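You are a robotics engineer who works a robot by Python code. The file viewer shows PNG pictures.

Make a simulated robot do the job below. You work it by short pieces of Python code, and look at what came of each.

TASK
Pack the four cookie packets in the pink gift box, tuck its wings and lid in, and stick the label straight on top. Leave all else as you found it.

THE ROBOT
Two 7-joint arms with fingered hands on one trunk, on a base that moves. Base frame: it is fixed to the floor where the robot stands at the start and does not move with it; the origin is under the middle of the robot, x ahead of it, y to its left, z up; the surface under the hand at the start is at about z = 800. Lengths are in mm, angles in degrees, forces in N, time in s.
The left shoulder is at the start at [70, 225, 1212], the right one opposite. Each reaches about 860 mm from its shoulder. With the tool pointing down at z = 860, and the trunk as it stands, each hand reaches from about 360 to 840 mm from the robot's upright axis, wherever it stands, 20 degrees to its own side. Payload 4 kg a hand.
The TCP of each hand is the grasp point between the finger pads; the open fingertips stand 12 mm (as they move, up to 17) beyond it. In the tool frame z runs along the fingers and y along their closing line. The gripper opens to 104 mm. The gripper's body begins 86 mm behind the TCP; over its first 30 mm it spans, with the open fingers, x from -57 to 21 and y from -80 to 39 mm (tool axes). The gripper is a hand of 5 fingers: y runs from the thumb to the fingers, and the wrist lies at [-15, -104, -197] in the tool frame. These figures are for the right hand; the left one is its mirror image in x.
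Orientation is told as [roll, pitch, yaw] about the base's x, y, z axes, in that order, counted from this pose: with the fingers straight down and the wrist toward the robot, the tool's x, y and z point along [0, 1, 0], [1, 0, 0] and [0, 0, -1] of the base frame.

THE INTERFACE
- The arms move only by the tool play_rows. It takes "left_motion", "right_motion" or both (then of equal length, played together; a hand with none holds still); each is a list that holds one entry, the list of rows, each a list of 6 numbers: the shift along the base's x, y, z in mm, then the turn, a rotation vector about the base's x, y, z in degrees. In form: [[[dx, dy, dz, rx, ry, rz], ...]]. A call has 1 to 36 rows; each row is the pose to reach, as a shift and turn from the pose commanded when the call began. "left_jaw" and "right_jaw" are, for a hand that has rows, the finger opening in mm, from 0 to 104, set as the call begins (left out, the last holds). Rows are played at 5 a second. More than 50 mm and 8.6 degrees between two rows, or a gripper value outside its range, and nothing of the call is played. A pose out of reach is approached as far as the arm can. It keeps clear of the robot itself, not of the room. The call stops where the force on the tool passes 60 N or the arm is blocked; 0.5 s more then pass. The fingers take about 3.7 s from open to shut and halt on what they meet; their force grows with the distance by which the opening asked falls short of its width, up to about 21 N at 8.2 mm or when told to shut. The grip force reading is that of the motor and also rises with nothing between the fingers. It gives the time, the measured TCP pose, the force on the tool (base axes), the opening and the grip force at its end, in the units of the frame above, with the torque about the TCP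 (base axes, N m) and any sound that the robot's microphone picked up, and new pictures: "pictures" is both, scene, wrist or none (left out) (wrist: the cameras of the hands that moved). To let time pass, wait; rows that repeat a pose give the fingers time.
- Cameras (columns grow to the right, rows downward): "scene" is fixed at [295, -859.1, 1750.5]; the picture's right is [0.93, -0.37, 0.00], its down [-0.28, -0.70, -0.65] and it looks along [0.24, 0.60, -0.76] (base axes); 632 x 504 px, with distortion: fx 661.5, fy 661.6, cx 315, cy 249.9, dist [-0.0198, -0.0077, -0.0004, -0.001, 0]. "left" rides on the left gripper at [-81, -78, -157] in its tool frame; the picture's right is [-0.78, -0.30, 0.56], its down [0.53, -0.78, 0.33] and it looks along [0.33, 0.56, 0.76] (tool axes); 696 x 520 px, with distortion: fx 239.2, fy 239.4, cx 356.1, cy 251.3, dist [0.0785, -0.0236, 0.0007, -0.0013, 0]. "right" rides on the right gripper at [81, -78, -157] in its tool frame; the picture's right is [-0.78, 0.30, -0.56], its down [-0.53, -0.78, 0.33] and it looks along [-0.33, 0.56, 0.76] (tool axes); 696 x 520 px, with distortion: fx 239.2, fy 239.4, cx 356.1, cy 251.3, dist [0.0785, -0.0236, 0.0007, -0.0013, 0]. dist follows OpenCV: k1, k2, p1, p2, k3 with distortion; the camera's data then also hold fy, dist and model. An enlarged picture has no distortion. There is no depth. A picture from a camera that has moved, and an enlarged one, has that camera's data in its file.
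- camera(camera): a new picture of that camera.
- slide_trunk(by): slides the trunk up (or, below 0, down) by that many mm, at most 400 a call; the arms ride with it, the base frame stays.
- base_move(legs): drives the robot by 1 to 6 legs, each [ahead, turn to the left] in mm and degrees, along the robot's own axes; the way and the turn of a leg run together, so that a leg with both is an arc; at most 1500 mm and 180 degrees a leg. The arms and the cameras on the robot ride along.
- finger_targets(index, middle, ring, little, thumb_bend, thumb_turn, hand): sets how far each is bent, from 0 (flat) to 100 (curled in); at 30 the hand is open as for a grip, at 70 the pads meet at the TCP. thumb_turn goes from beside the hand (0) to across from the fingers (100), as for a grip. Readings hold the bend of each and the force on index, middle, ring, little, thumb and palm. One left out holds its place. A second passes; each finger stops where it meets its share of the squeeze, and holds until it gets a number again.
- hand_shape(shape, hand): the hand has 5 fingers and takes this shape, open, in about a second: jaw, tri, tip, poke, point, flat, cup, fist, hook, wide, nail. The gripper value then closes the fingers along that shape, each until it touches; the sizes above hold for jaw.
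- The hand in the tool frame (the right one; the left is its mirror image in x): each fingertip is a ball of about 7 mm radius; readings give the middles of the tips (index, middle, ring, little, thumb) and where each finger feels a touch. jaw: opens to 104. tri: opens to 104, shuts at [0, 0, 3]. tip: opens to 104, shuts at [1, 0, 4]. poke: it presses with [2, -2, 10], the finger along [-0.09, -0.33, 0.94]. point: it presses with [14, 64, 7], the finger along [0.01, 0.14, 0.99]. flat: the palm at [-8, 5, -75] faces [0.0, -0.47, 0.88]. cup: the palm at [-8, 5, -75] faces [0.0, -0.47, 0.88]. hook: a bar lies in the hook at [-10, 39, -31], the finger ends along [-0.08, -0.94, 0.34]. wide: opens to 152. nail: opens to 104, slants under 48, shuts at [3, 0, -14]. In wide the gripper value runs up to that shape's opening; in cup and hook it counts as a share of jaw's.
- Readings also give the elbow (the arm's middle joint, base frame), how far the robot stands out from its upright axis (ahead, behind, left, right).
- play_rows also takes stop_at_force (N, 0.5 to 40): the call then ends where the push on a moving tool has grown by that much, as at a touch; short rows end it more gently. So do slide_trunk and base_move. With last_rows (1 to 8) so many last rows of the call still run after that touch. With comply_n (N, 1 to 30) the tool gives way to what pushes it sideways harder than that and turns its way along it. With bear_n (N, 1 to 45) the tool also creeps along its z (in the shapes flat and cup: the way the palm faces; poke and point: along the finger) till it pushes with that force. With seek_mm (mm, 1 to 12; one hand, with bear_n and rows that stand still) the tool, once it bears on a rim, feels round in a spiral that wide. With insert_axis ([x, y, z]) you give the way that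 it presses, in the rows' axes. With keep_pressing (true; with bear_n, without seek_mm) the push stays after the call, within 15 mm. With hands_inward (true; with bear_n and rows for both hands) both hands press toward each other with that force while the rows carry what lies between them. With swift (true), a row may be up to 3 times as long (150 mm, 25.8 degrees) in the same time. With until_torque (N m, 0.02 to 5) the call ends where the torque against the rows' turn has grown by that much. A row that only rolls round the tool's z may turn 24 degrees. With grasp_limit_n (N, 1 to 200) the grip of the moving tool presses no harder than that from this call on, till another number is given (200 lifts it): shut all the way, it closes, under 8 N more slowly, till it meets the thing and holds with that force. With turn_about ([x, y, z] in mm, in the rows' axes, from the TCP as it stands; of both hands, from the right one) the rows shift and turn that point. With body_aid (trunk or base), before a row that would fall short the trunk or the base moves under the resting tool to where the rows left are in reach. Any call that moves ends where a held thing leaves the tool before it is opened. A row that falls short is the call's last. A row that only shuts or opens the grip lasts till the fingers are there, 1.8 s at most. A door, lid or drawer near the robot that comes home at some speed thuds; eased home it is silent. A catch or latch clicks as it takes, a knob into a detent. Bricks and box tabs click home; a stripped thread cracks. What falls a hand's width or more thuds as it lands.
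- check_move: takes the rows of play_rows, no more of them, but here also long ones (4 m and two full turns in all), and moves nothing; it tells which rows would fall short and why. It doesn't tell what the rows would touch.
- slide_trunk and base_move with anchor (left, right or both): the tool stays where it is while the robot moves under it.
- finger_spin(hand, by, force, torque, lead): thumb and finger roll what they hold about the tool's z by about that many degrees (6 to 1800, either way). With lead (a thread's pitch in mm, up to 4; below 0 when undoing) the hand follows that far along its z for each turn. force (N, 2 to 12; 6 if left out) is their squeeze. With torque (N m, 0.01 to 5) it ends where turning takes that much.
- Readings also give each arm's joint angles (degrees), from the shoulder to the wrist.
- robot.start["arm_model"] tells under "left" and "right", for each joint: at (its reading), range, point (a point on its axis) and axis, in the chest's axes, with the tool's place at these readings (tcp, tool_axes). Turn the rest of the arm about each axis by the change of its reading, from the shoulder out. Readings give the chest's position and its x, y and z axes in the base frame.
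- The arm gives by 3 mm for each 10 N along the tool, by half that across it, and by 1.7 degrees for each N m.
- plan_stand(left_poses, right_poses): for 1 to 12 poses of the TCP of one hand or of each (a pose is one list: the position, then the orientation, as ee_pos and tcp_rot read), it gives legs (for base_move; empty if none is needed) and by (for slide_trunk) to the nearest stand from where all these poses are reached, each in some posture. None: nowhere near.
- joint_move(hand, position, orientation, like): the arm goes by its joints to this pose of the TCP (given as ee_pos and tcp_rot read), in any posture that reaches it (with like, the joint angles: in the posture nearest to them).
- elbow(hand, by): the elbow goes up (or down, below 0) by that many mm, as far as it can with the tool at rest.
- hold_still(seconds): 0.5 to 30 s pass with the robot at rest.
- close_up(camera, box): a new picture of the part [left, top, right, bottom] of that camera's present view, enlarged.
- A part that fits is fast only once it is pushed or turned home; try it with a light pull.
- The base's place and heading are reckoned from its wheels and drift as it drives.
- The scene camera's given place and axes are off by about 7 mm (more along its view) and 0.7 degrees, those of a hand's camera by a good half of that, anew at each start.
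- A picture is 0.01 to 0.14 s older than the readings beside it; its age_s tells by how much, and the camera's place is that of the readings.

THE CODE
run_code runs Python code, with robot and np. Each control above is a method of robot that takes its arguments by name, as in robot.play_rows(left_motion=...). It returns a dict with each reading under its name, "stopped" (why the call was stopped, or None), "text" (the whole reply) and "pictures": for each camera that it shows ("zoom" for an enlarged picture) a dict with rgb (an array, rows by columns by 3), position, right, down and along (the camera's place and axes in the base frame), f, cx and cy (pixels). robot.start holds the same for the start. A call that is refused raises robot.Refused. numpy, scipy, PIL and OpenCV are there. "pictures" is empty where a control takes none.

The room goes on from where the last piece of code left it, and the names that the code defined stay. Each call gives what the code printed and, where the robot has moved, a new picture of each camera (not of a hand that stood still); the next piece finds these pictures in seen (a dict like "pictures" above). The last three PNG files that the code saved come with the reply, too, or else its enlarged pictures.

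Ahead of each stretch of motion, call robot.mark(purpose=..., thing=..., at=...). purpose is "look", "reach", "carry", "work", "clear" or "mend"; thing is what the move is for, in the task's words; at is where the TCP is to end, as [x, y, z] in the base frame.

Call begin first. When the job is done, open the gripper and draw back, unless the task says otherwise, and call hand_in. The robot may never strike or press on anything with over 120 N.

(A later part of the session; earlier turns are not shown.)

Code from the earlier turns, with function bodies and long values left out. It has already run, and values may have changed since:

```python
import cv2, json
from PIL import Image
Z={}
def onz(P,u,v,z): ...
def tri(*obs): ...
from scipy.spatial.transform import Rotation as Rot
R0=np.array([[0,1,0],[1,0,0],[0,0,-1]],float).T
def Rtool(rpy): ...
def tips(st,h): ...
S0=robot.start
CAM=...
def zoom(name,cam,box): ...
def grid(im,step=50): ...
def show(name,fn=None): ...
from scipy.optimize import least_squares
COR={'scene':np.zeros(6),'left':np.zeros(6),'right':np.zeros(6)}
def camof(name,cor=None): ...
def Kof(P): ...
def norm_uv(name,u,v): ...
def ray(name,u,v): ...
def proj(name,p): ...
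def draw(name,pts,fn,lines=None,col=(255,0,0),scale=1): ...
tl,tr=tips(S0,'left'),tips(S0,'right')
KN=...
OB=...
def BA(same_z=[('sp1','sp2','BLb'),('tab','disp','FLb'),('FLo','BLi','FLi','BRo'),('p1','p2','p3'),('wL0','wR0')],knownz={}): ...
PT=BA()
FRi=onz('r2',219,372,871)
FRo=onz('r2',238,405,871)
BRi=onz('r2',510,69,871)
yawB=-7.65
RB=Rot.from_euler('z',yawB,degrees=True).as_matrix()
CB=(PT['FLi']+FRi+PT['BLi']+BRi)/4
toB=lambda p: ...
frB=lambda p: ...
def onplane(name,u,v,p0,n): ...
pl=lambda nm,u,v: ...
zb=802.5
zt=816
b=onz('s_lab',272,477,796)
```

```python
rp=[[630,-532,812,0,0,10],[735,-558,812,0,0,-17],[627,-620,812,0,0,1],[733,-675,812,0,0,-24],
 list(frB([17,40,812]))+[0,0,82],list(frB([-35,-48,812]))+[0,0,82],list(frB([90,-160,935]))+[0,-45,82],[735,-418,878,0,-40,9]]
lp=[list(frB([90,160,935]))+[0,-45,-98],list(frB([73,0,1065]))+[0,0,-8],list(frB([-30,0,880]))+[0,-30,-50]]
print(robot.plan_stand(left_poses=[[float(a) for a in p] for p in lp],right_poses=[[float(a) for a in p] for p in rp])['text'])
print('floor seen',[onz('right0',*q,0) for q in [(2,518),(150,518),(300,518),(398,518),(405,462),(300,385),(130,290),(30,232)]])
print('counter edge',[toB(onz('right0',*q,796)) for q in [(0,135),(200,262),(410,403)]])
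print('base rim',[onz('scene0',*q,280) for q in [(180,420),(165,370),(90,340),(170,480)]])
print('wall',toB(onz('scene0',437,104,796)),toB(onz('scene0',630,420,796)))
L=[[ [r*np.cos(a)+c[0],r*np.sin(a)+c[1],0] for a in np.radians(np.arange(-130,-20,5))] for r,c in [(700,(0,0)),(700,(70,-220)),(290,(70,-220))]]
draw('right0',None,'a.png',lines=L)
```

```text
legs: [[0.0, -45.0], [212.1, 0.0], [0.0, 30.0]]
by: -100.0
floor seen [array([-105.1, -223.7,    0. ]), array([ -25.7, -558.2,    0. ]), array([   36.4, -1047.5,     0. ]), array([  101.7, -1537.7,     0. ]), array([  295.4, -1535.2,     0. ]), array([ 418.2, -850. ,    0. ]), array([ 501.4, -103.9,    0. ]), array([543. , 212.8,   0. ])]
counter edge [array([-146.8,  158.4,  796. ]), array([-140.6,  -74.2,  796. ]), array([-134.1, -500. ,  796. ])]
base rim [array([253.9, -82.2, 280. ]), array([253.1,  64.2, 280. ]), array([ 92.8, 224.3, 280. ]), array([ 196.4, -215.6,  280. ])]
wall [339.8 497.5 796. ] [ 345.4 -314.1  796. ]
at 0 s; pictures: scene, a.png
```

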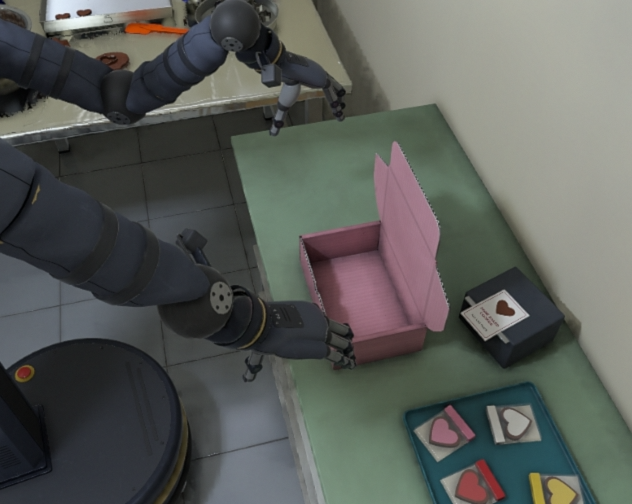

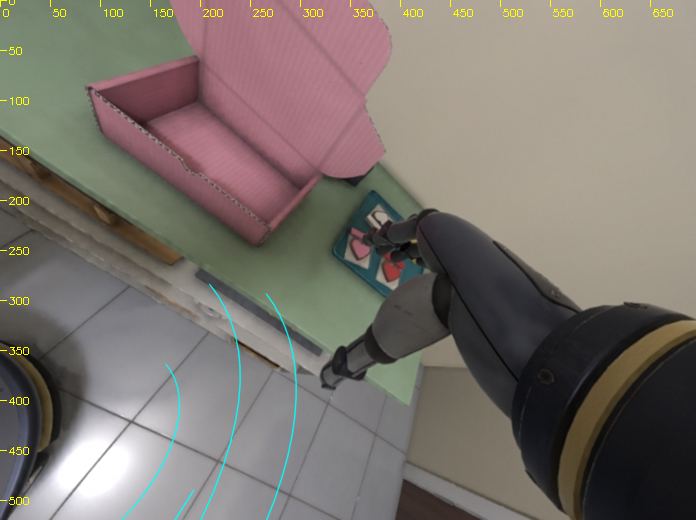

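```python
from scipy.spatial.transform import Slerp
from scipy.ndimage import gaussian_filter1d
ST=dict(robot.start)
def upd(r):
    ST.update({k:v for k,v in r.items() if k!='pictures'}); return r
def E(r,p,y): return Rot.from_euler('xyz',[r,p,y],degrees=True)
def cur(h): return np.array(ST[h+'_ee_pos'],float),E(*ST[h+'_tcp_rot'])
def dense(start,wps,rnd=12,kd=5.5):
    Ps=[start[0]]+[np.array(w[0],float) for w in wps];Rs=[start[1]]+[w[1] for w in wps]
    s=[0]
    for i in range(1,len(Ps)): s.append(s[-1]+max(np.linalg.norm(Ps[i]-Ps[i-1]),kd*np.degrees((Rs[i]*Rs[i-1].inv()).magnitude()),1e-3))
    n=max(int(s[-1]),4)+1;t=np.linspace(0,s[-1],n)
    P=np.stack([np.interp(t,s,np.array(Ps)[:,k]) for k in range(3)],1)
    Q=Slerp(s,Rot.concatenate(Rs))(np.clip(t,0,s[-1])).as_quat()
    for i in range(1,n):
        if Q[i]@Q[i-1]<0: Q[i]*=-1
    X=np.hstack([P,Q])
    if rnd and len(wps)>1:
        m=n-1;Xp=np.vstack([2*X[0]-X[m:0:-1],X,2*X[-1]-X[-2::-1]]);X=gaussian_filter1d(Xp,min(rnd,n/5),axis=0)[m:m+n]
    return t,X
def law(n,ramp=3):
    v=np.minimum(1,np.minimum(np.arange(n)+.7,n-np.arange(n)-.6)/ramp);return np.cumsum(v)/v.sum()
def nrows(L,v):
    n=1
    while np.max(np.diff(np.r_[0,law(n)]))*L>v: n+=1
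    return n
def torows(start,poses): return [[float(a) for a in np.r_[np.array(p)-start[0],(R*start[1].inv()).as_rotvec(degrees=True)]] for p,R in poses]
def sample(t,X,n):
    u=law(n)*t[-1];Y=np.stack([np.interp(u,t,X[:,k]) for k in range(7)],1)
    return [(y[:3],Rot.from_quat(y[3:])) for y in Y]
def rep(r,hs=('left','right')):
    print('t',r.get('t'),'stopped:',r['stopped'])
    for h in hs: print(' ',h,r[h+'_ee_pos'],r[h+'_tcp_rot'],'F',r[h+'_wrist_force'],'w',r[h+'_gripper_width'],'g',r[h+'_grip_force'],'ff',r[h+'_finger forces'],'q',r[h+'_joint angles'])
    for l in r['text'].split('\n'):
        if l.split(':')[0] not in robot.start: print('  >',l)
def go(left=None,right=None,v=42,rnd=12,quiet=False,**kw):
    D={h:dense(cur(h),w,rnd) for h,w in (('left',left),('right',right)) if w}
    n=max(nrows(t[-1],v) for t,X in D.values());assert n<=36,n
    a={h+'_motion':[torows(cur(h),sample(*D[h],n))] for h in D}
    r=upd(robot.play_rows(**a,**kw))
    if not quiet: rep(r,list(D))
    return r
def chk(h,poses):
    r=robot.check_move(**{h+'_motion':[torows(cur(h),poses)]});print(r['text']);return r
def keep(r,tag):
    for k,P in (r['pictures'] if 'pictures' in r else r).items(): Z[k+tag]=P;CAM[k+tag]=k
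stand=(110,-185,-8);Rs_=E(0,0,stand[2])
rel=lambda p,R,dz=0:(Rs_.inv().apply(np.array(p,float)-[stand[0],stand[1],dz]),Rs_.inv()*R)
for dz in (0,-100):
  print('dz',dz)
  seq=[((480,-300,1018),E(0,0,0))]+[rel(p,R,dz) for p,R in [((630,-532,900),E(-8,0,10)),((630,-532,812),E(-8,0,10)),((630,-500,920),E(-8,0,20)),(frB([10,40,920]),E(-8,0,82)),(frB([17,40,812]),E(-8,0,82)),(frB([10,40,920]),E(-8,0,82)),((733,-675,900),E(-8,0,-24)),((733,-675,812),E(-8,0,-24)),((733,-675,900),E(-8,0,-24)),(frB([-40,-48,920]),E(-8,0,82)),(frB([-40,-48,812]),E(-8,0,82))]]
  chk('right',seq)
chk('left',[((450,260,1020),E(0,-20,-30))])
```

```text
dz 0
right hand would fall short: row 3, 5, 6, 7, 8, 9, 10, 11, 12 (row 3: joint 1, 2 at its end (1 is at the shoulder); short by 34.0 mm and 0.0 degrees; another posture of the arm reaches the last pose; with body_aid the robot looks for a place from which the rows are in reach)
right fingertips at the last pose, as now bent (base frame): [[460.0, 4.0, 809.0], [477.0, 5.0, 811.0], [494.0, 5.0, 817.0], [506.0, 3.0, 838.0], [466.0, -113.0, 811.0]]
dz -100
right hand would fall short: row 5, 6, 7, 8, 9, 12 (row 5: joint 1, 2 at its end (1 is at the shoulder); short by 76.0 mm and 17.0 degrees; another posture of the arm reaches the last pose; with body_aid the robot looks for a place from which the rows are in reach)
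right fingertips at the last pose, as now bent (base frame): [[460.0, 4.0, 909.0], [477.0, 5.0, 911.0], [494.0, 5.0, 917.0], [506.0, 3.0, 938.0], [466.0, -113.0, 911.0]]
every row is in reach
left fingertips at the last pose, as now bent (base frame): [[494.0, 227.0, 1036.0], [504.0, 241.0, 1036.0], [512.0, 256.0, 1040.0], [512.0, 274.0, 1057.0], [402.0, 287.0, 997.0]]
at 0 s; pictures: scene
```

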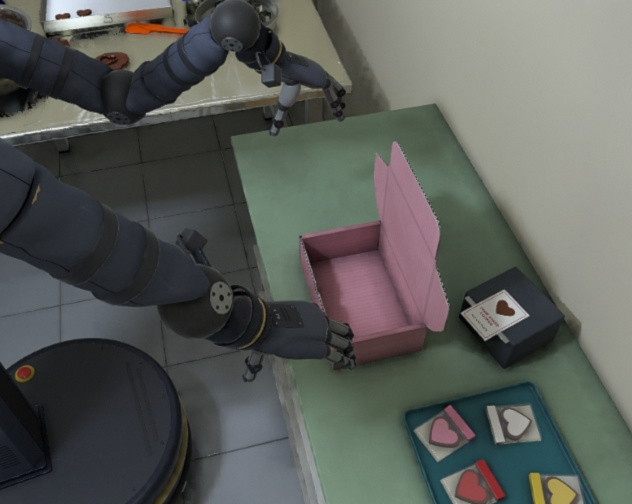

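```python
AM=robot.start['arm_model']
def fk(h,q):
    m=AM[h];R=np.eye(3);t=np.zeros(3);pts=[]
    for i in range(7):
        p=np.array(m['point'][i]);a=np.array(m['axis'][i]);a=a/np.linalg.norm(a);pts.append(R@p+t)
        Ri=cv2.Rodrigues(a*np.radians(q[i]-m['at'][i]))[0]
        t=R@(p-Ri@p)+t;R=R@Ri
    return R@np.array(m['tcp'])+t,R@np.array(m['tool_axes']).T,np.array(pts)
def ik(h,p,R,q0,w=0.02,chest=np.array([0,0,1212.])):
    lo,hi=np.array(AM[h]['range']).T;Rt=R.as_matrix()@R0
    def f(q):
        a,b,_=fk(h,q);return np.r_[a+chest-p,5*Rot.from_matrix(b@Rt.T).as_rotvec(degrees=True),w*(q-q0)]
    s=least_squares(f,np.clip(q0,lo+1,hi-1),bounds=(lo,hi));return s.x,np.linalg.norm(s.fun[:6]),fk(h,s.x)[2]+chest
rng=np.random.default_rng(0)
def sols(h,p,R,n=25):
    lo,hi=np.array(AM[h]['range']).T;out=[]
    for i in range(n):
        q,e,pts=ik(h,np.array(p,float),R,rng.uniform(lo,hi),w=0.005)
        if e<1: out.append((pts[3][2],q,pts[3],np.minimum(q-lo,hi-q).min()))
    for o in sorted(out,key=lambda o:o[0]): print('   ',o[1],o[2],round(o[3]))
for nm,(p,R) in {'pink':((630,-532,812),E(-8,0,10)),'yel':((733,-675,812),E(-8,0,-24)),'box':(frB([17,40,812]),E(-8,0,82)),'lab_palmdown':((738,-418,878),E(0,-50,9)),'lab_palmup':((738,-418,878),E(0,-70,9)*E(0,0,180))}.items():
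    print(nm);sols('right',*rel(p,R),n=16)
```

```text
pink
    [  14.1   11.3    1.5   99.4 -164.    76.1  160.2] [ 168.1 -289.9  903.3] 0
    [  14.9   22.6   -9.1   99.4 -157.7   72.1  172. ] [ 167.6 -348.8  921.7] 0
    [ 24.2 -20.7  34.   99.4  -5.4 -79.5 -56. ] [ 213.1 -119.   933.6] 2
    [  21.4   39.1  -28.6   99.4 -149.6   63.9 -170.2] [ 182.  -425.6  974.7] 2
    [ 30.4  47.9 -44.8  99.4  34.1 -57.7  21.1] [ 199.5 -460.3 1019.7] 45
    [  43.2   53.7  -63.7   99.4 -143.7   51.6 -148.4] [ 219.7 -480.2 1065.3] 20
    [ 46.3  54.6 -68.1  99.4  36.6 -50.3  33.9] [ 224.3 -482.9 1075.1] 45
    [  62.2   56.3  -89.6   99.4 -142.8   44.5 -135.6] [ 246.4 -488.4 1119.4] 21
    [  76.7   55.  -109.1   99.4   36.2  -39.2   54.9] [ 267.5 -484.3 1158.7] 38
    [  83.2   53.3 -118.1   99.4 -144.8   36.7 -119.3] [ 278.3 -479.  1177.7] 19
    [  91.2   50.  -129.8   99.4   32.6  -33.1   69.9] [ 293.9 -467.7 1204. ] 17
    [ 101.4  -19.9  147.    99.4  -37.2  -44.9 -137.6] [ 380.9 -122.7 1257.8] 0
    [ 101.4  -19.9  147.    99.4  -37.2  -44.9 -137.6] [ 380.9 -122.7 1257.8] 0
yel
    [ 39.    9.   11.3  60.8  -8.4 -63.8   0. ] [ 289.7 -280.6  971.7] 32
    [ 38.5  12.1   5.9  60.8  -4.6 -64.1   3.6] [ 286.  -296.   972.4] 35
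    [ 40.6   3.6  21.3  60.8 -15.3 -62.5  -6.6] [ 298.  -252.7  974.5] 27
    [ 43.4  31.5 -32.2  60.8  20.1 -61.2  27.3] [ 279.2 -388.2 1015.2] 54
    [ 54.6  40.1 -61.2  60.8  34.7 -55.1  41.1] [ 290.3 -423.9 1067.2] 59
    [ 85.6 -10.7 125.3  60.8 -73.6 -23.9 -59. ] [ 395.3 -179.8 1175.5] 12
    [ 86.3 -10.2 127.   60.8 105.5  23.1 120.3] [ 396.  -182.3 1179. ] 13
    [ 93.7  -2.3 147.   60.8  92.3  11.8 114.4] [ 400.3 -222.4 1216.5] 0
box
    [ 67.9  21.8 -93.9  82.2  86.1 -40.  -37.7] [ 360.  -328.9 1093. ] 45
    [  80.9   18.8 -113.8   82.2  102.2  -26.7  -39.5] [ 382.8 -313.8 1154. ] 33
    [  99.1    3.7 -146.2   82.2 -164.   -11.4 -108.2] [ 398.3 -235.  1247.7] 0
    [  99.1    3.7 -146.2   82.2 -164.   -11.4 -108.2] [ 398.3 -235.  1247.7] 0
    [  99.1    3.7 -146.2   82.2 -164.   -11.4 -108.2] [ 398.3 -235.  1247.7] 0
    [  99.4    3.2 -147.    82.2   20.    11.6   68.5] [ 398.2 -232.2 1249.6] 0
lab_palmdown
    [   9.9    9.2  -10.3   91.2 -141.1   13.9  152.3] [ 145.5 -274.2  894.1] 20
    [ 10.2 -12.   12.2  91.2  55.5 -31.4 -67.9] [ 146.7 -160.4  897.1] 11
    [ 11.7  16.1 -18.1  91.2  14.2 -10.4   4.6] [ 153.1 -310.2  903.8] 39
    [ 12.7  18.7 -21.3  91.2   0.4 -10.   21.4] [ 157.2 -323.9  909.1] 42
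    [ 14.2 -23.   25.5  91.2  53.8 -41.5 -79.9] [ 162.6 -103.9  918.8] 0
    [ 21.7  32.  -41.5  91.2 -48.5 -18.   87.2] [ 189.6 -388.7  951.2] 53
    [ 23.3  33.5 -44.5  91.2 129.5  19.6 -88.6] [ 194.8 -395.3  958. ] 35
    [ 25.5  35.2 -48.3  91.2 -52.5 -21.7  96.1] [ 201.5 -403.   966.8] 53
    [ 41.6  42.3 -73.5  91.2 -55.4 -34.1 115.3] [ 244.7 -432.6 1023.6] 53
    [  77.5   37.1 -126.9   91.2  134.1   57.6  -38.6] [ 333.6 -411.1 1141.5] 20
    [  80.    35.5 -131.1   91.2  -44.5  -59.5  143.7] [ 340.8 -404.  1151.2] 16
lab_palmup
    [ 24.5  -1.8  -7.2  92.6   6.4 -84.4 172. ] [ 224.5 -212.1  920.2] 0
    [ 25.9 -23.   15.1  92.6 -11.8 -83.4 149.3] [ 221.  -100.8  945.6] 0
    [ 25.9 -23.   15.1  92.6 -11.8 -83.4 149.3] [ 221.  -100.8  945.6] 0
    [  38.6   27.2  -44.3   92.6 -148.3   73.    24.7] [ 268.1 -363.1  986.7] 16
    [  43.5   31.   -52.6   92.6   35.5  -69.6 -149.9] [ 279.  -381.1 1009.5] 22
    [  51.6   35.1  -65.1   92.6 -139.8   64.4   37.3] [ 294.8 -399.7 1044.7] 24
    [  59.2   37.2  -76.1   92.6 -136.3   59.9   43. ] [ 307.9 -409.1 1075.6] 28
    [  73.7   38.   -96.8   92.6 -131.1   51.    53.3] [ 330.6 -412.1 1133.5] 33
    [  77.    37.5 -101.6   92.6 -130.1   48.8   55.7] [ 335.5 -410.3 1146.9] 34
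    [  77.4   37.5 -102.1   92.6 -130.    48.6   56. ] [ 336.1 -410.1 1148.4] 34
    [ 105.2   20.3 -147.    92.6 -129.3   23.4   90.1] [ 376.4 -329.2 1278.1] 0
at 0 s; pictures: none, as the robot has not moved
```

```python
chk('left',[((400,240,1010),E(0,-30,-70))])
q0=np.array(ST['right_joint angles'])
q1,e,pts=ik('right',np.array([490,-280,980.]),E(-8,0,18),np.array([50,65,-55,105,35,-57,30.]));print(q1,e,pts[3])
for u in np.linspace(0,1,7):
    a,b,pp=fk('right',q0+(q1-q0)*u);print(a+[0,0,1212],b[:,2],pp[3]+[0,0,1212])
```

```text
every row is in reach
left fingertips at the last pose, as now bent (base frame): [[411.0, 189.0, 1036.0], [428.0, 194.0, 1035.0], [443.0, 201.0, 1039.0], [453.0, 217.0, 1054.0], [382.0, 287.0, 978.0]]
[ 52.1  69.7 -53.8 125.8  53.2 -70.2  33.8] 0.0030447704655720965 [ 179.3 -528.7 1141.9]
[ 427.5 -449.4 1019.9] [ 0. -0. -1.] [ 136.6 -429.3 1463.1]
[ 411.9 -469.  1002.2] [ 0. -0. -1.] [  88.3 -480.5 1420.8]
[ 407.7 -463.1  977.2] [-0.  0. -1.] [  59.4 -519.6 1361.2]
[ 417.3 -435.4  955.5] [-0.  0. -1.] [  55.  -544.8 1293.6]
[ 438.  -391.4  945.7] [-0.  0. -1.] [  76.2 -554.9 1228.2]
[ 464.4 -337.6  953.4] [-0. -0. -1.] [ 119.9 -549.4 1175. ]
[ 490. -280.  980.] [ 0.  -0.1 -1. ] [ 179.3 -528.7 1141.9]
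at 0 s; pictures: scene
```

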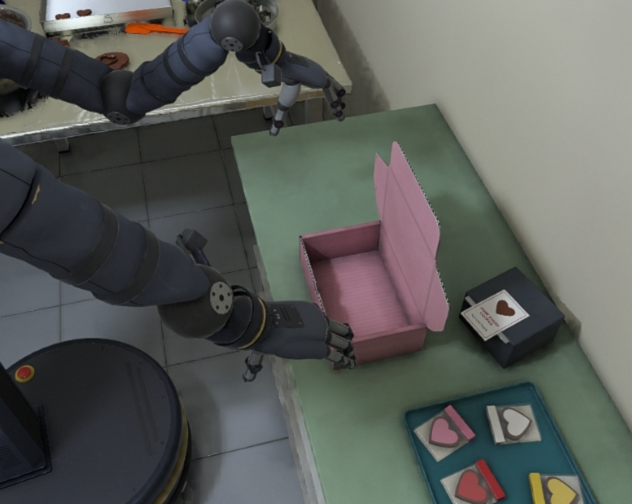

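```python
fl=lambda p:[float(a) for a in p]
def mark(p,t,at): robot.mark(purpose=p,thing=t,at=fl(at))
mark('clear','pink gift box',[400,240,1010])
go(left=[((400,240,1010),E(0,-30,-70))])
mark('reach','cookie packet',[490,-280,990])
r=upd(robot.joint_move(hand='right',position=[490,-280,990],orientation=[-8,0,18],like=fl(q1)));rep(r,['right'])
keep(robot.camera(camera='right'),'1');keep(robot.camera(camera='scene'),'1');S1=dict(ST)
zoom('s_rh1','scene',[235,225,375,335]);draw('s_rh1',tips(ST,'right'),'a.png')
print(ST['stands out'],ST['chest position'])
```

```text
t 3.0 stopped: None
  left [399.1, 240.5, 1009.0] [0.3, -30.3, -70.5] F [0.3, -0.1, -0.5] w 103.6 g 0.1 ff [0.0, 0.0, 0.0, 0.0, 0.1, 0.0] q [-4.0, 46.8, 17.3, 120.4, 107.8, -75.4, -50.3]
  > left joints allow a turn about the tool's z of: [160.0, -60.0]
t 5.9 stopped: None
  right [490.1, -279.6, 989.3] [-7.9, 0.2, 17.8] F [0.6, 0.0, -0.4] w 103.5 g 0.0 ff [0.1, 0.0, 0.1, 0.0, 0.0, 0.0] q [51.9, 69.3, -51.5, 126.0, 54.6, -72.2, 33.2]
[567.0, 270.0, 544.0, 604.0] [0.6, 0.4, 1212.4]
at 6 s; pictures: scene, right, left, a.png
```

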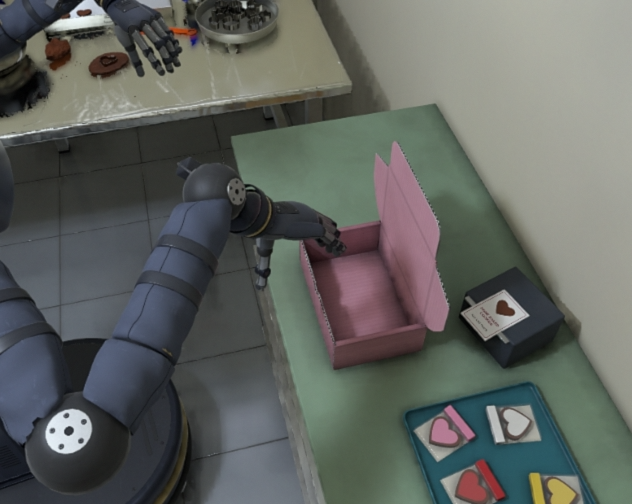

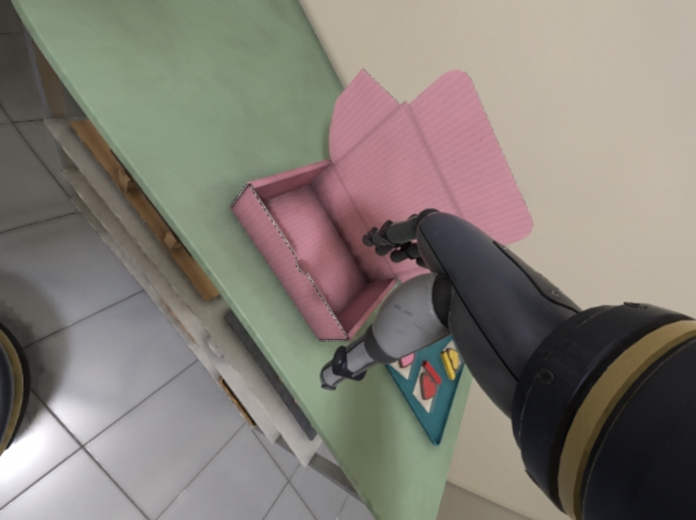

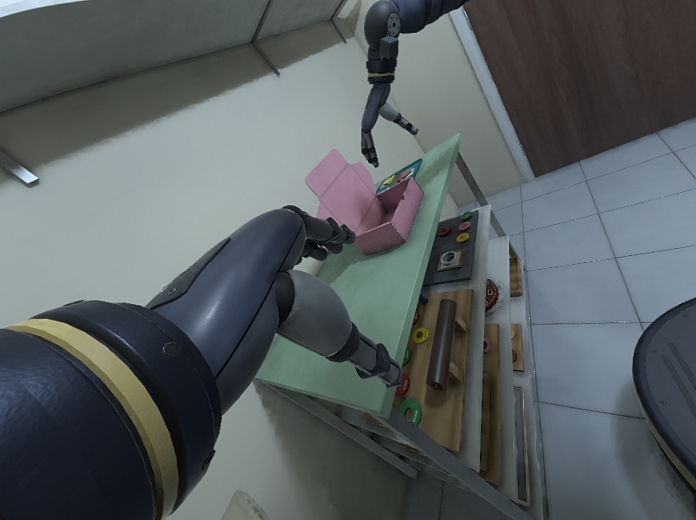

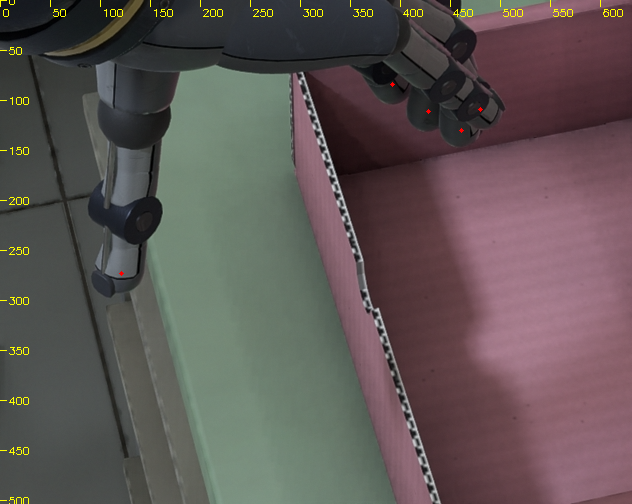

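```python
zoom('r4','right',[220,140,360,245]);zoom('r5','right',[310,55,480,182]);zoom('r6','right',[300,300,480,450]);zoom('s4','scene',[315,300,435,385])
Image.fromarray(np.vstack([np.hstack([grid(Z['r4']['rgb']),grid(Z['r5']['rgb'])])])).save('a.png');show('r6');show('s4')
mark('reach','cookie packet',[556,-530,990])
r=upd(robot.base_move(legs=[[0,-59],[215,0],[0,51]]));rep(r);print(r['robot x, y, heading'],r['chest position'])
```

```text
t 12.6 stopped: None
  left [546.2, -0.2, 1008.5] [0.1, -30.0, -78.0] F [0.2, -0.4, -0.5] w 103.6 g 0.1 ff [0.1, 0.1, 0.0, 0.0, 0.0, 0.1] q [-4.1, 46.8, 17.3, 120.6, 107.4, -75.2, -49.8]
  right [561.9, -528.0, 988.6] [-7.8, -0.1, 9.9] F [-0.2, -0.4, 0.0] w 103.5 g 0.2 ff [0.0, 0.0, 0.1, 0.1, 0.1, 0.0] q [51.7, 69.3, -51.3, 126.0, 54.5, -71.9, 32.9]
[115.7, -181.1, -8.3] [118.1, -182.9, 1212.0]
at 13 s; pictures: scene, right, left, a.png, r6.png, s4.png
```

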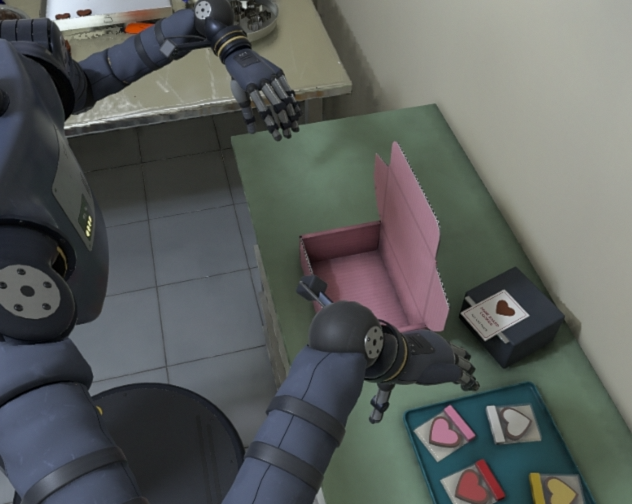

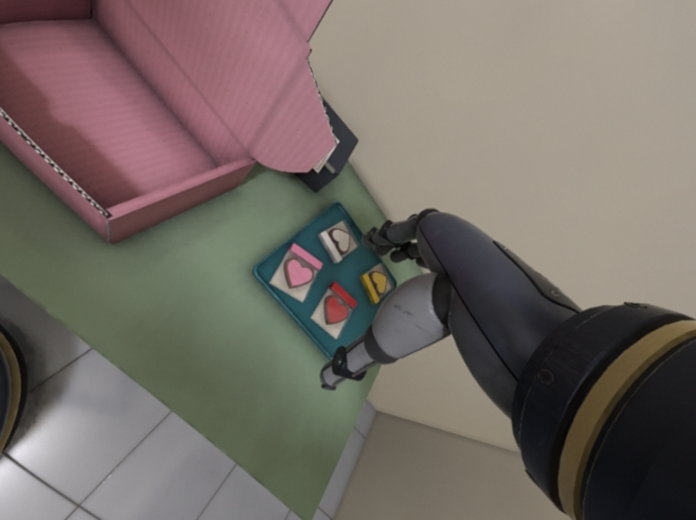

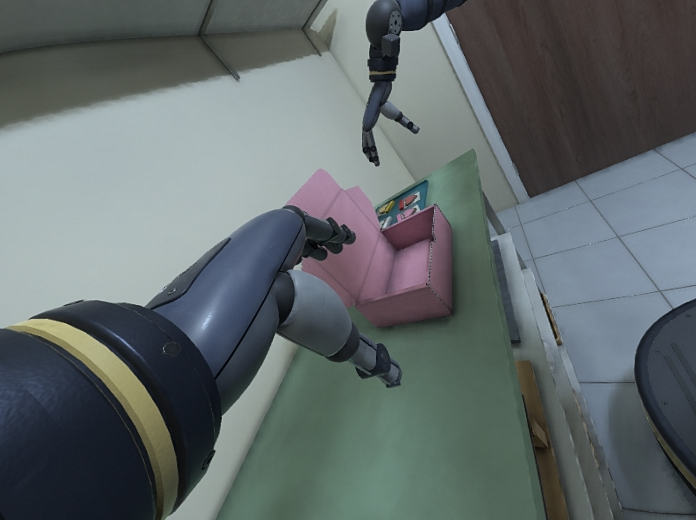

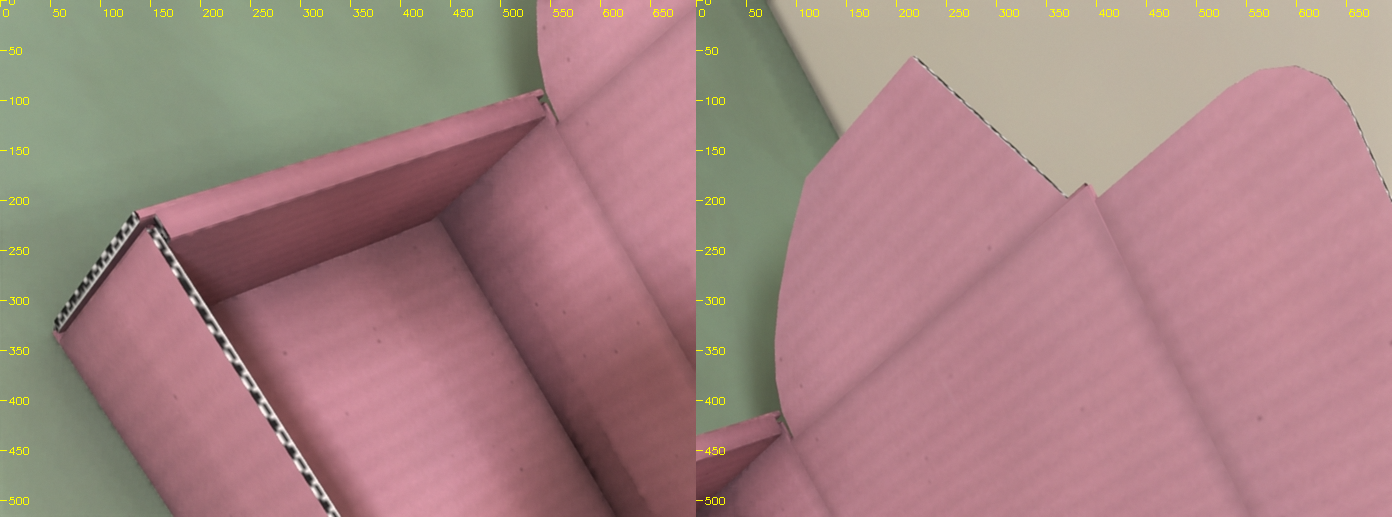

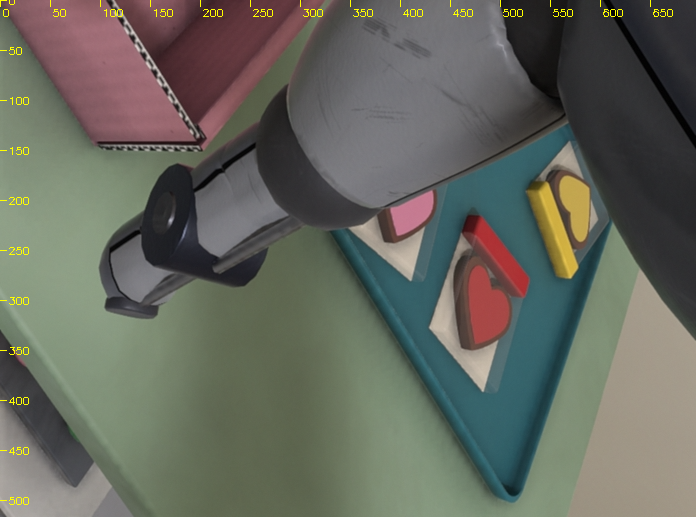

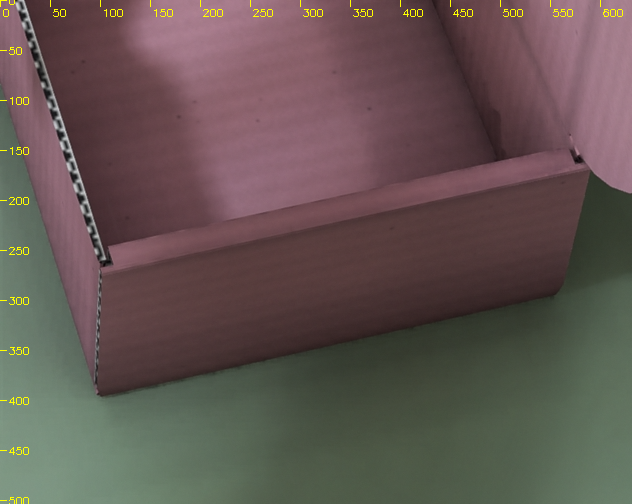

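```python
keep(seen,'2');S2=dict(ST)
def mont(names,fn):
    ims=[grid(Z[n]['rgb']) if isinstance(n,str) else n for n in names];H=max(i.shape[0] for i in ims)
    ims=[np.pad(i,((0,H-i.shape[0]),(0,700-i.shape[1]),(0,0))) for i in ims];Image.fromarray(np.hstack(ims)).save(fn)
zoom('r7','right',[245,200,410,350]);zoom('r8','right',[90,130,280,250]);zoom('r9','right',[280,90,380,200]);zoom('l4','left',[345,195,470,335]);zoom('s_rh2','scene',[360,330,490,430]);zoom('s_lh2','scene',[215,70,325,150])
mont(['r7','r8'],'a.png');mont(['r9','l4'],'b.png')
draw('s_rh2',tips(ST,'right'),'c1.png');draw('s_lh2',tips(ST,'left'),'c2.png')
mont([np.array(Image.open('c1.png')),np.array(Image.open('c2.png'))],'c.png')
import os
os.remove('c1.png');os.remove('c2.png')
```

```text
at 13 s; pictures: a.png, b.png, c.png
```

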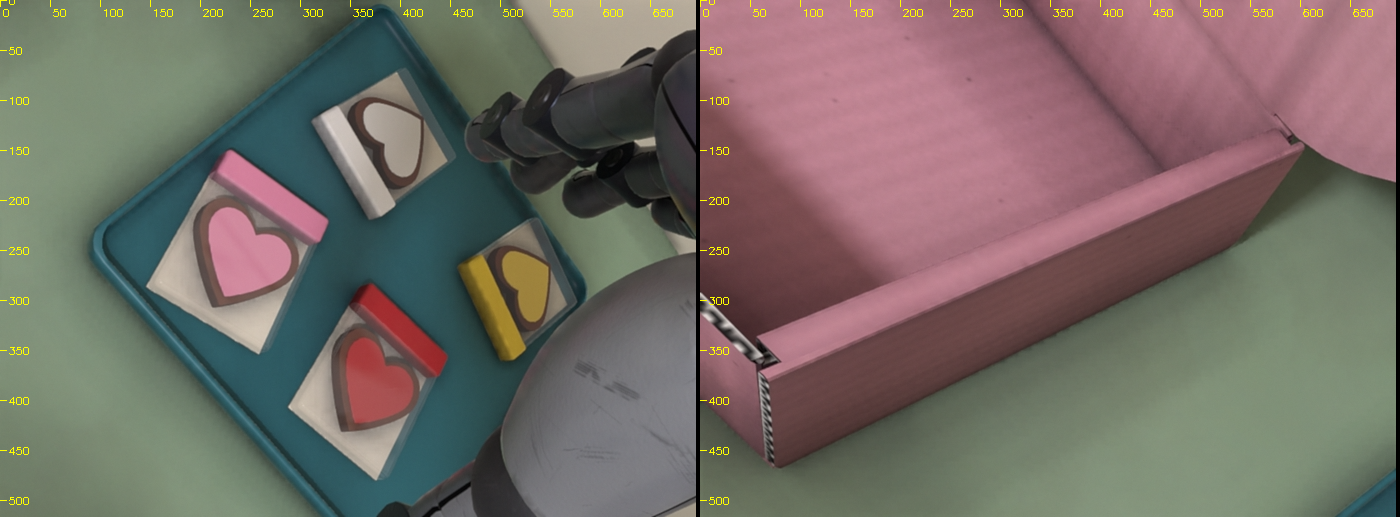

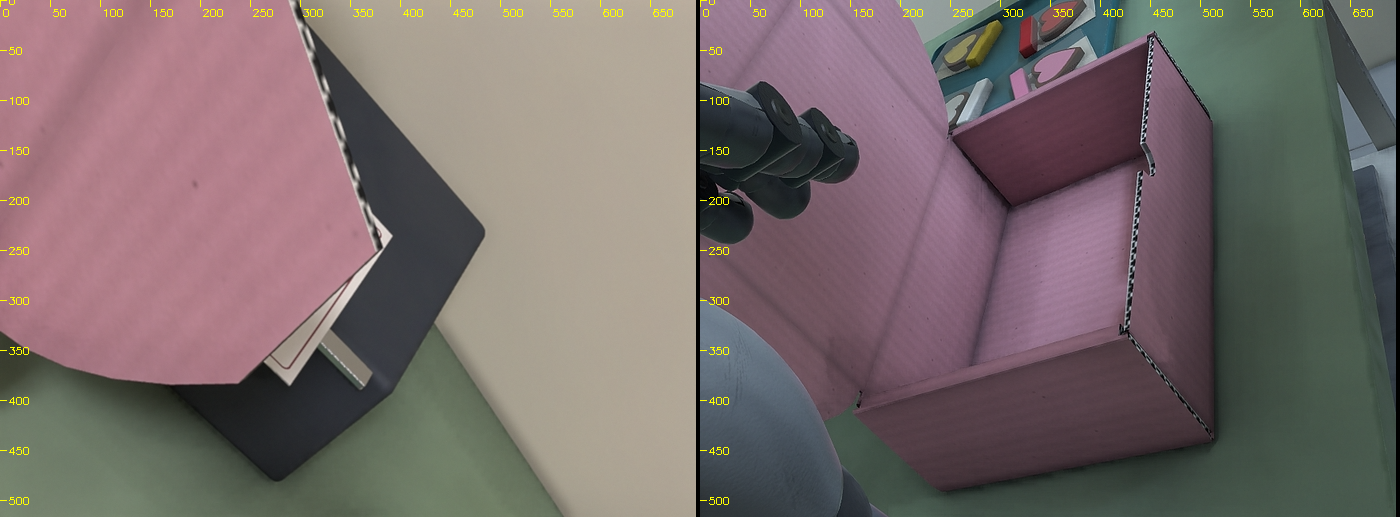

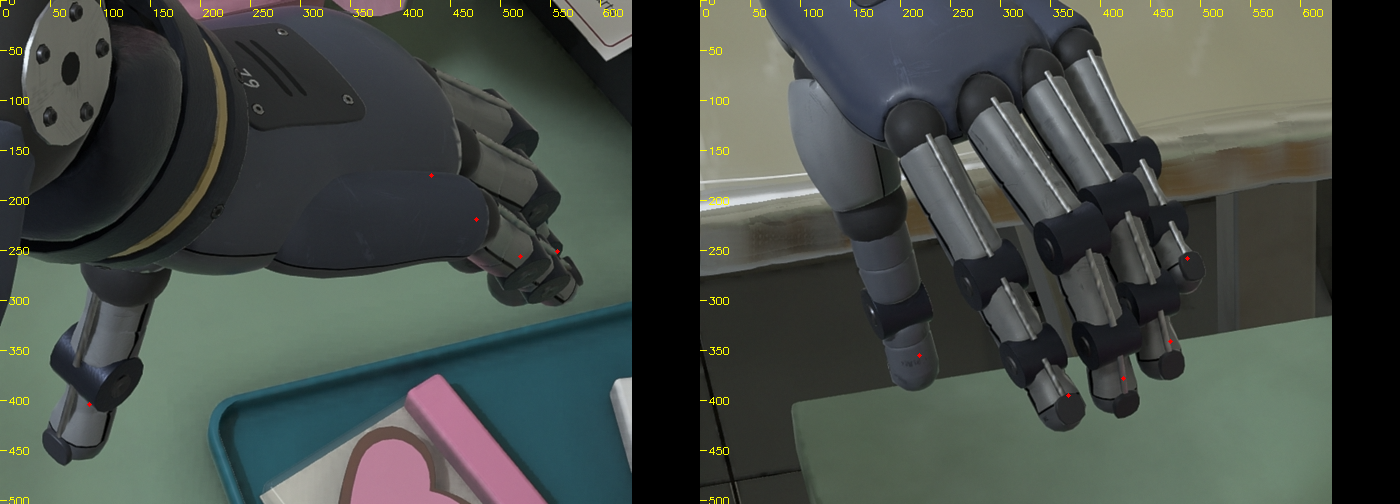

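```python
NEW={'r7','r8','r9','l4','right2','left2'}
OLD={n for n in Z if CAM[n]!='scene' and n not in NEW}
COR['drift']=np.zeros(3)
def Tdrift(d):
    R=E(0,0,d[2]).as_matrix();c=np.array([600,-300,0.]);return R,c-R@c+[d[0],d[1],0]
def camof(name,cor=None):
    cor=cor or COR;P=Z[name];c=cor[CAM[name]]
    R=np.stack([P['right'],P['down'],P['along']],1).astype(float);U,_,Vt=np.linalg.svd(R);R=U@Vt
    o,R=np.array(P['position'],float)+R@c[:3],R@cv2.Rodrigues(np.radians(c[3:]))[0]
    if CAM[name]=='scene' or name in OLD:
        Rd,t=Tdrift(cor['drift']);o,R=Rd@o+t,Rd@R
    return o,R
KN=[k+(True,) for k in KN]
t1_=tips(S1,'right');tr2=tips(S2,'right');tl2=tips(S2,'left')
KN+=[('s_rh1',120,274,t1_[4],True),('s_rh1',460,127,t1_[1],True),('s_rh1',428,110,t1_[2],True),
('s_rh2',79,432,tr2[4],False),('s_rh2',514,281,tr2[2],False),('s_lh2',214,365,tl2[4],False),('s_lh2',357,406,tl2[0],False),('s_lh2',412,391,tl2[1],False),('s_lh2',459,354,tl2[2],False),('s_lh2',479,270,tl2[3],False)]
for n,o in [('FLo',('r4',134,211)),('FLi',('r4',171,241)),('BLi',('r4',547,116)),('BLb',('r4',439,219)),('sp1',('r4',285,353)),('sp2',('r4',379,341)),('wL1',('r5',216,58)),('wL2',('r5',110,178)),('wL0',('r5',371,198)),('p2',('r6',412,280)),('p3',('r6',429,328)),
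 ('p1',('r7',146,287)),('p2',('r7',259,354)),('p3',('r7',288,407)),('BRo',('r8',604,146)),('wR1',('r9',377,251)),('wR2',('r9',238,383)),('FLo',('l4',428,336)),('FLb',('l4',515,441)),('BRo',('s4',589,167))]: OB[n].append(o)
OB['p1']=[('t1',37,263),('t3',154,318),('r7',146,287)];OB['p2']=[('t1',137,395),('t3',282,376),('r6',412,280),('r7',259,354)];OB['p3']=[('t2',39,408),('t3',326,429),('r6',429,328),('r7',288,407)]
OB['FRi']=[('r2',219,372),('s4',108,247),('r8',57,337)]
OB['FRo']=[('r2',238,405),('s4',103,272),('r8',67,378),('l4',454,33)]
OB['sp4']=[('r2',179,88),('s4',368,109),('r8',269,79)];OB['sp5']=[('s4',179,117),('r8',31,80)]
OB['p4']=[('r6',484,391),('r7',377,480)]
OB['labNR']=[('lab2',221,413),('r9',290,386)];OB['labFR']=[('lab2',501,256),('r9',392,236)]
def BA(same_z,knownz={}):
    names=list(OB);X0=np.concatenate([COR['scene'],COR['left'],COR['right'],COR['drift']]+[tri(*OB[n])[0] for n in names])
    uv={o[:3]:norm_uv(*o[:3]) for o in KN+[o for n in names for o in OB[n]]}
    def res(X):
        cor={'scene':X[:6],'left':X[6:12],'right':X[12:18],'drift':X[18:21]};C={};Rd,t=Tdrift(X[18:21])
        def e(o,p,s):
            if o[0] not in C: C[o[0]]=camof(o[0],cor)
            c,R=C[o[0]];q=(p-c)@R
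            return (q[:2]-uv[o[:3]]*q[2])/s
        r=[X[:6]/np.array([5,5,8,.5,.5,.5]),X[6:12]/np.array([3,3,4,.3,.3,.3]),X[12:18]/np.array([3,3,4,.3,.3,.3])]
        for o in KN: r.append(e(o,Rd@o[3]+t if o[4] else o[3],1.2))
        Pn={n:X[21+3*i:24+3*i] for i,n in enumerate(names)}
        for n in names:
            for o in OB[n]: r.append(e(o,Pn[n],2.0 if n in('tab','disp') else 1.0))
        for g in same_z:
            zz=np.array([Pn[n][2] for n in g]);r.append((zz-zz.mean())/1.0)
        for n,z in knownz.items(): r.append([(Pn[n][2]-z)/0.7])
        return np.concatenate(r)
    s=least_squares(res,X0,loss='soft_l1');X=s.x
    COR.update({'scene':X[:6],'left':X[6:12],'right':X[12:18],'drift':X[18:21]})
    with np.printoptions(precision=2): print(COR, s.cost)
    return {n:X[21+3*i:24+3*i] for i,n in enumerate(names)}
SZ=[('sp1','sp2','BLb','sp4','sp5'),('tab','disp','FLb'),('FLo','BLi','FLi','BRo','FRi','FRo'),('p1','p2','p3','p4'),('wL0','wR0'),('labNR','labFR')]
PT=BA(SZ)
for n in PT: print(n,PT[n],tri(*OB[n])[1])
for o in KN:
    Rd,t=Tdrift(COR['drift']);print(o[0],proj(o[0],Rd@o[3]+t if o[4] else o[3])[0]-o[1:3],end=';')
```

```text
{'scene': array([-7.77,  9.68, 12.53, -0.19,  0.09, -0.19]), 'left': array([-4.8 , -0.32, -6.28,  0.06,  0.1 ,  0.09]), 'right': array([-3.9 , -0.34, -6.04,  0.35,  0.27,  0.39]), 'drift': array([7.05, 5.42, 0.3 ])} 53.98783587459964
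FLo [ 556.3 -131.8  875. ] [0.3 0.4 0.2 0.4 0.2]
BLi [ 699.5 -159.   875.7] [0.6 0.8 0.2 0.6]
FLi [ 559.3 -141.1  875.1] [0.2 0.3 0.4 0.8]
BLb [ 700.6 -160.6  806.9] [0.6 0.5 0.7]
sp1 [ 612.2 -171.7  806.3] [0.2 0.4 0.1 0.4]
sp2 [ 644.7 -184.9  806.6] [0.3 0.3 0.2]
sp3 [ 670.1 -154.7  858.4] [0.1 0.1]
wL1 [ 708.8 -102.6  990.1] [0.4 0.5 0.6]
wL2 [ 708.5 -102.3  938.6] [0.3 0.3 0.5]
wL0 [ 701.  -162.4 1012.4] [0.4 0.5 0.6]
wR1 [ 666.3 -429.9  990. ] [0.2 0.2 0.3]
wR2 [ 666.1 -430.   938.2] [0.1 0.1 0.1]
wR0 [ 674.1 -370.1 1012. ] [0.1 0.1]
BRo [ 675.  -381.5  875.5] [0.3 0.2 0.4 0.4]
FLb [ 557.2 -132.5  802. ] [0.4 0.6 0.3]
tab [542.3 251.3 802. ] [0.5 0.5]
disp [ 785.3 -460.9  802.1] [0.1 0.1]
p1 [ 598.7 -503.   807.2] [0.1 0.4 0.2]
p2 [ 609.  -559.5  807.4] [0.5 0.3 0.5 0. ]
p3 [ 599.7 -585.   807.2] [0.4 0.7 0.5 0.2]
FRi [ 531.7 -355.   875.2] [0.3 0.1 0.3]
FRo [ 526.8 -362.5  875.1] [0.3 0.3 0.1 0.2]
sp4 [ 649.2 -297.7  806.6] [0.1 0.3 0.3]
sp5 [ 593.5 -278.2  806.7] [3.5 3.5]
p4 [ 601.7 -642.8  807.3] [0.1 0.1]
labNR [ 744.2 -438.6  877.7] [0.2 0.2]
labFR [ 833.8 -424.5  877.9] [0.2 0.2]
s_lh [-2.3 -1.9];s_lh [ 2.2 -0.2];s_rh [-3.1  0.2];r_h [-0.8  3.9];r_h [ 5.7 -1. ];r_h [-0.3  3.3];l_h [-2.5  0.1];l_h [-8.4 -4.6];l_h [-5.2  0.3];s_rh1 [ 0.8 -1. ];s_rh1 [-30.3 -14.6];s_rh1 [34.9 20.7];s_rh2 [-7.9  6. ];s_rh2 [-4.7 10.1];s_lh2 [-5.9  1.4];s_lh2 [0.3 2.2];s_lh2 [0.6 0.2];s_lh2 [0.9 0.1];s_lh2 [-0.4  0.8];
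at 13 s; pictures: none, as the robot has not moved
```

```python
del OB['sp5'];SZ[0]=('sp1','sp2','BLb','sp4')
KN=[k for k in KN if not (k[0]=='s_rh1' and k[1]>400)]
PT=BA(SZ)
def setbox():
    global yawB,RB,CB
    ys=[np.degrees(np.arctan2(-(PT[a]-PT[b])[0],(PT[a]-PT[b])[1])) for a,b in [('FLi','FRi'),('wL1','wR1'),('FLo','FRo')]]
    yawB=np.mean(ys);RB=E(0,0,yawB).as_matrix();CB=(PT['FLi']+PT['FRi'])/2+RB[:,0]*np.linalg.norm(PT['BLi']-PT['FLi'])/2;CB[2]=0;print(ys,CB)
setbox()
for n in PT: print(n,toB(PT[n]),end='; ')
def packs():
    zb=PT['p1'][2];zt=tri(('t1',191,157),('r7',231,149))[0][2];print('\nz',zb,zt)
    C={'pink':[(146,287,zb),(259,354,zb),(329,221,zt),(231,149,zt)],'red':[(288,407,zb),(377,480,zb),(447,357,zt),(370,283,zt)],
    'white':[(311,120,zb),(374,221,zb),(456,159,zt),(406,67,zt)],'yellow':[(457,264,zb),(502,361,zb),(579,306,zt),(538,218,zt)]}
    out={}
    for k,c in C.items():
        p=np.array([onz('r7',*a) for a in c]);d=p[2]+p[3]-p[0]-p[1];out[k]=(p.mean(0)[:2],np.degrees(np.arctan2(d[1],d[0])))
        print(k,out[k],np.linalg.norm(d[:2])/2,np.linalg.norm(p[0]-p[1]))
    return out
PK=packs()
print('rim near inner',onz('r7',112,262,808),onz('r7',325,497,808),'top',onz('r7',101,259,815),onz('r7',320,503,815),'far',onz('t2',385,90,808),onz('t2',575,440,808),'top',onz('t2',397,72,815),onz('t2',600,445,815))
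```

```text
{'scene': array([-7.4 ,  9.08, 12.07, -0.22,  0.07, -0.15]), 'left': array([-4.71, -0.38, -6.32,  0.07,  0.09,  0.08]), 'right': array([-3.86, -0.44, -5.97,  0.31,  0.27,  0.42]), 'drift': array([6.94, 5.46, 0.34])} 23.506613860608578
[np.float64(-7.311232409764991), np.float64(-7.3688795221749315), np.float64(-7.252491648930321)] [ 615.5 -257.1    0. ]
FLo [-74.8 116.7 875. ]; BLi [ 70.7 107.9 875.7]; FLi [-70.7 107.8 875.1]; BLb [ 71.9 106.4 806.8]; sp1 [-14.3  84.3 806.3]; sp2 [ 19.6  75.3 806.5]; sp3 [ 40.9 108.3 858.5]; wL1 [ 72.8 165.2 990. ]; wL2 [ 72.4 165.4 938.5]; wL0 [  72.7  104.8 1012.3]; wR1 [  72.4 -164.9  990. ]; wR2 [  72.2 -165.1  938.2]; wR0 [  72.5 -104.7 1012. ]; BRo [  74.8 -115.9  875.5]; FLb [-73.9 116.1 802. ]; tab [-137.8  494.8  802. ]; disp [ 194.2 -180.6  802. ]; p1 [  14.6 -246.1  807. ]; p2 [  32.  -300.9  807.2]; p3 [  26.  -327.3  807. ]; FRi [ -70.7 -107.8  875.2]; FRo [ -74.6 -115.9  875.1]; sp4 [ 38.5 -36.  806.5]; p4 [  35.3 -384.4  807.2]; labNR [ 150.7 -163.8  877.8]; labFR [ 237.6 -138.4  878. ]; 
z 806.9998046358075 816.618855990933
pink (array([ 638. , -525.2]), np.float64(10.31198517264532)) 69.52207619149632 57.603007877013646
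red (array([ 635. , -612.8]), np.float64(1.8754501517013693)) 68.58337528333035 58.013081868814275
white (array([ 742.7, -550.7]), np.float64(-16.063214212186978)) 66.72039895640208 60.20658315379106
yellow (array([ 741.8, -666.8]), np.float64(-24.67568511511193)) 67.5697783671566 59.371760357796816
rim near inner [ 596.7 -486.2  808. ] [ 579.9 -622.4  808. ] top [ 591.9 -481.2  815. ] [ 574.2 -617.7  815. ] far [ 801.2 -519.1  808. ] [ 784.6 -672.4  808. ] top [ 807.  -516.3  815. ] [ 788.6 -678.8  815. ]
at 13 s; pictures: none, as the robot has not moved
```

```python
def grasp_pose(k,off,z,along=0):
    c,a=PK[k];R=E(-8,0,a);p=np.r_[c,z]+E(0,0,a).apply([along,off,0]);return p,R
p,R=grasp_pose('red',9,838)
mark('reach','red cookie packet',grasp_pose('red',9,818)[0])
r=upd(robot.hand_shape(shape='tri',hand='right'));print(r['right_fingertips'])
r=go(right=[(p+[-5,5,35],R),(p,R)],right_jaw=82);print(r['right_fingertips']);print(tips(ST,'right'),p)
zoom('g1','right',[270,190,470,400]);zoom('g1s','scene',[400,400,540,504])
def outline(c,a,z): return [np.r_[c,z]+E(0,0,a).apply([i*34.5,j*28.8,0]) for i,j in [(1,1),(1,-1),(-1,-1),(-1,1),(1,1)]]
draw('g1',tips(ST,'right'),'a.png',lines=[outline(*PK[k],807) for k in PK]);draw('g1s',tips(ST,'right'),'b.png')
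```

```text
[[9.0, 58.4, 3.1], [-9.4, 58.7, 4.3], [-25.3, -7.2, -49.5], [-37.0, -9.1, -56.5], [0.0, -59.7, 1.3]]
t 15.6 stopped: None
  right [635.0, -604.6, 838.6] [-8.0, -0.1, 2.2] F [0.4, 0.6, -0.4] w 84.4 g 0.1 ff [0.0, 0.1, 0.0, 0.0, 0.0, 0.0] q [41.1, 59.2, -56.2, 97.3, 41.4, -52.5, 29.2]
  > right joints allow a turn about the tool's z of: [100.0, -170.0]
[[9.0, 48.3, 4.4], [-9.6, 48.1, 3.7], [-24.9, -6.9, -55.5], [-36.2, -8.8, -61.7], [0.4, -49.5, 3.0]]
[[ 683.  -594.5  833.1]
 [ 683.5 -612.8  836.4]
 [ 628.7 -621.8  897. ]
 [ 627.1 -632.2  904.7]
 [ 585.5 -606.5  835.5]] [ 634.7 -603.8  838. ]
at 16 s; pictures: scene, right, a.png, b.png
```

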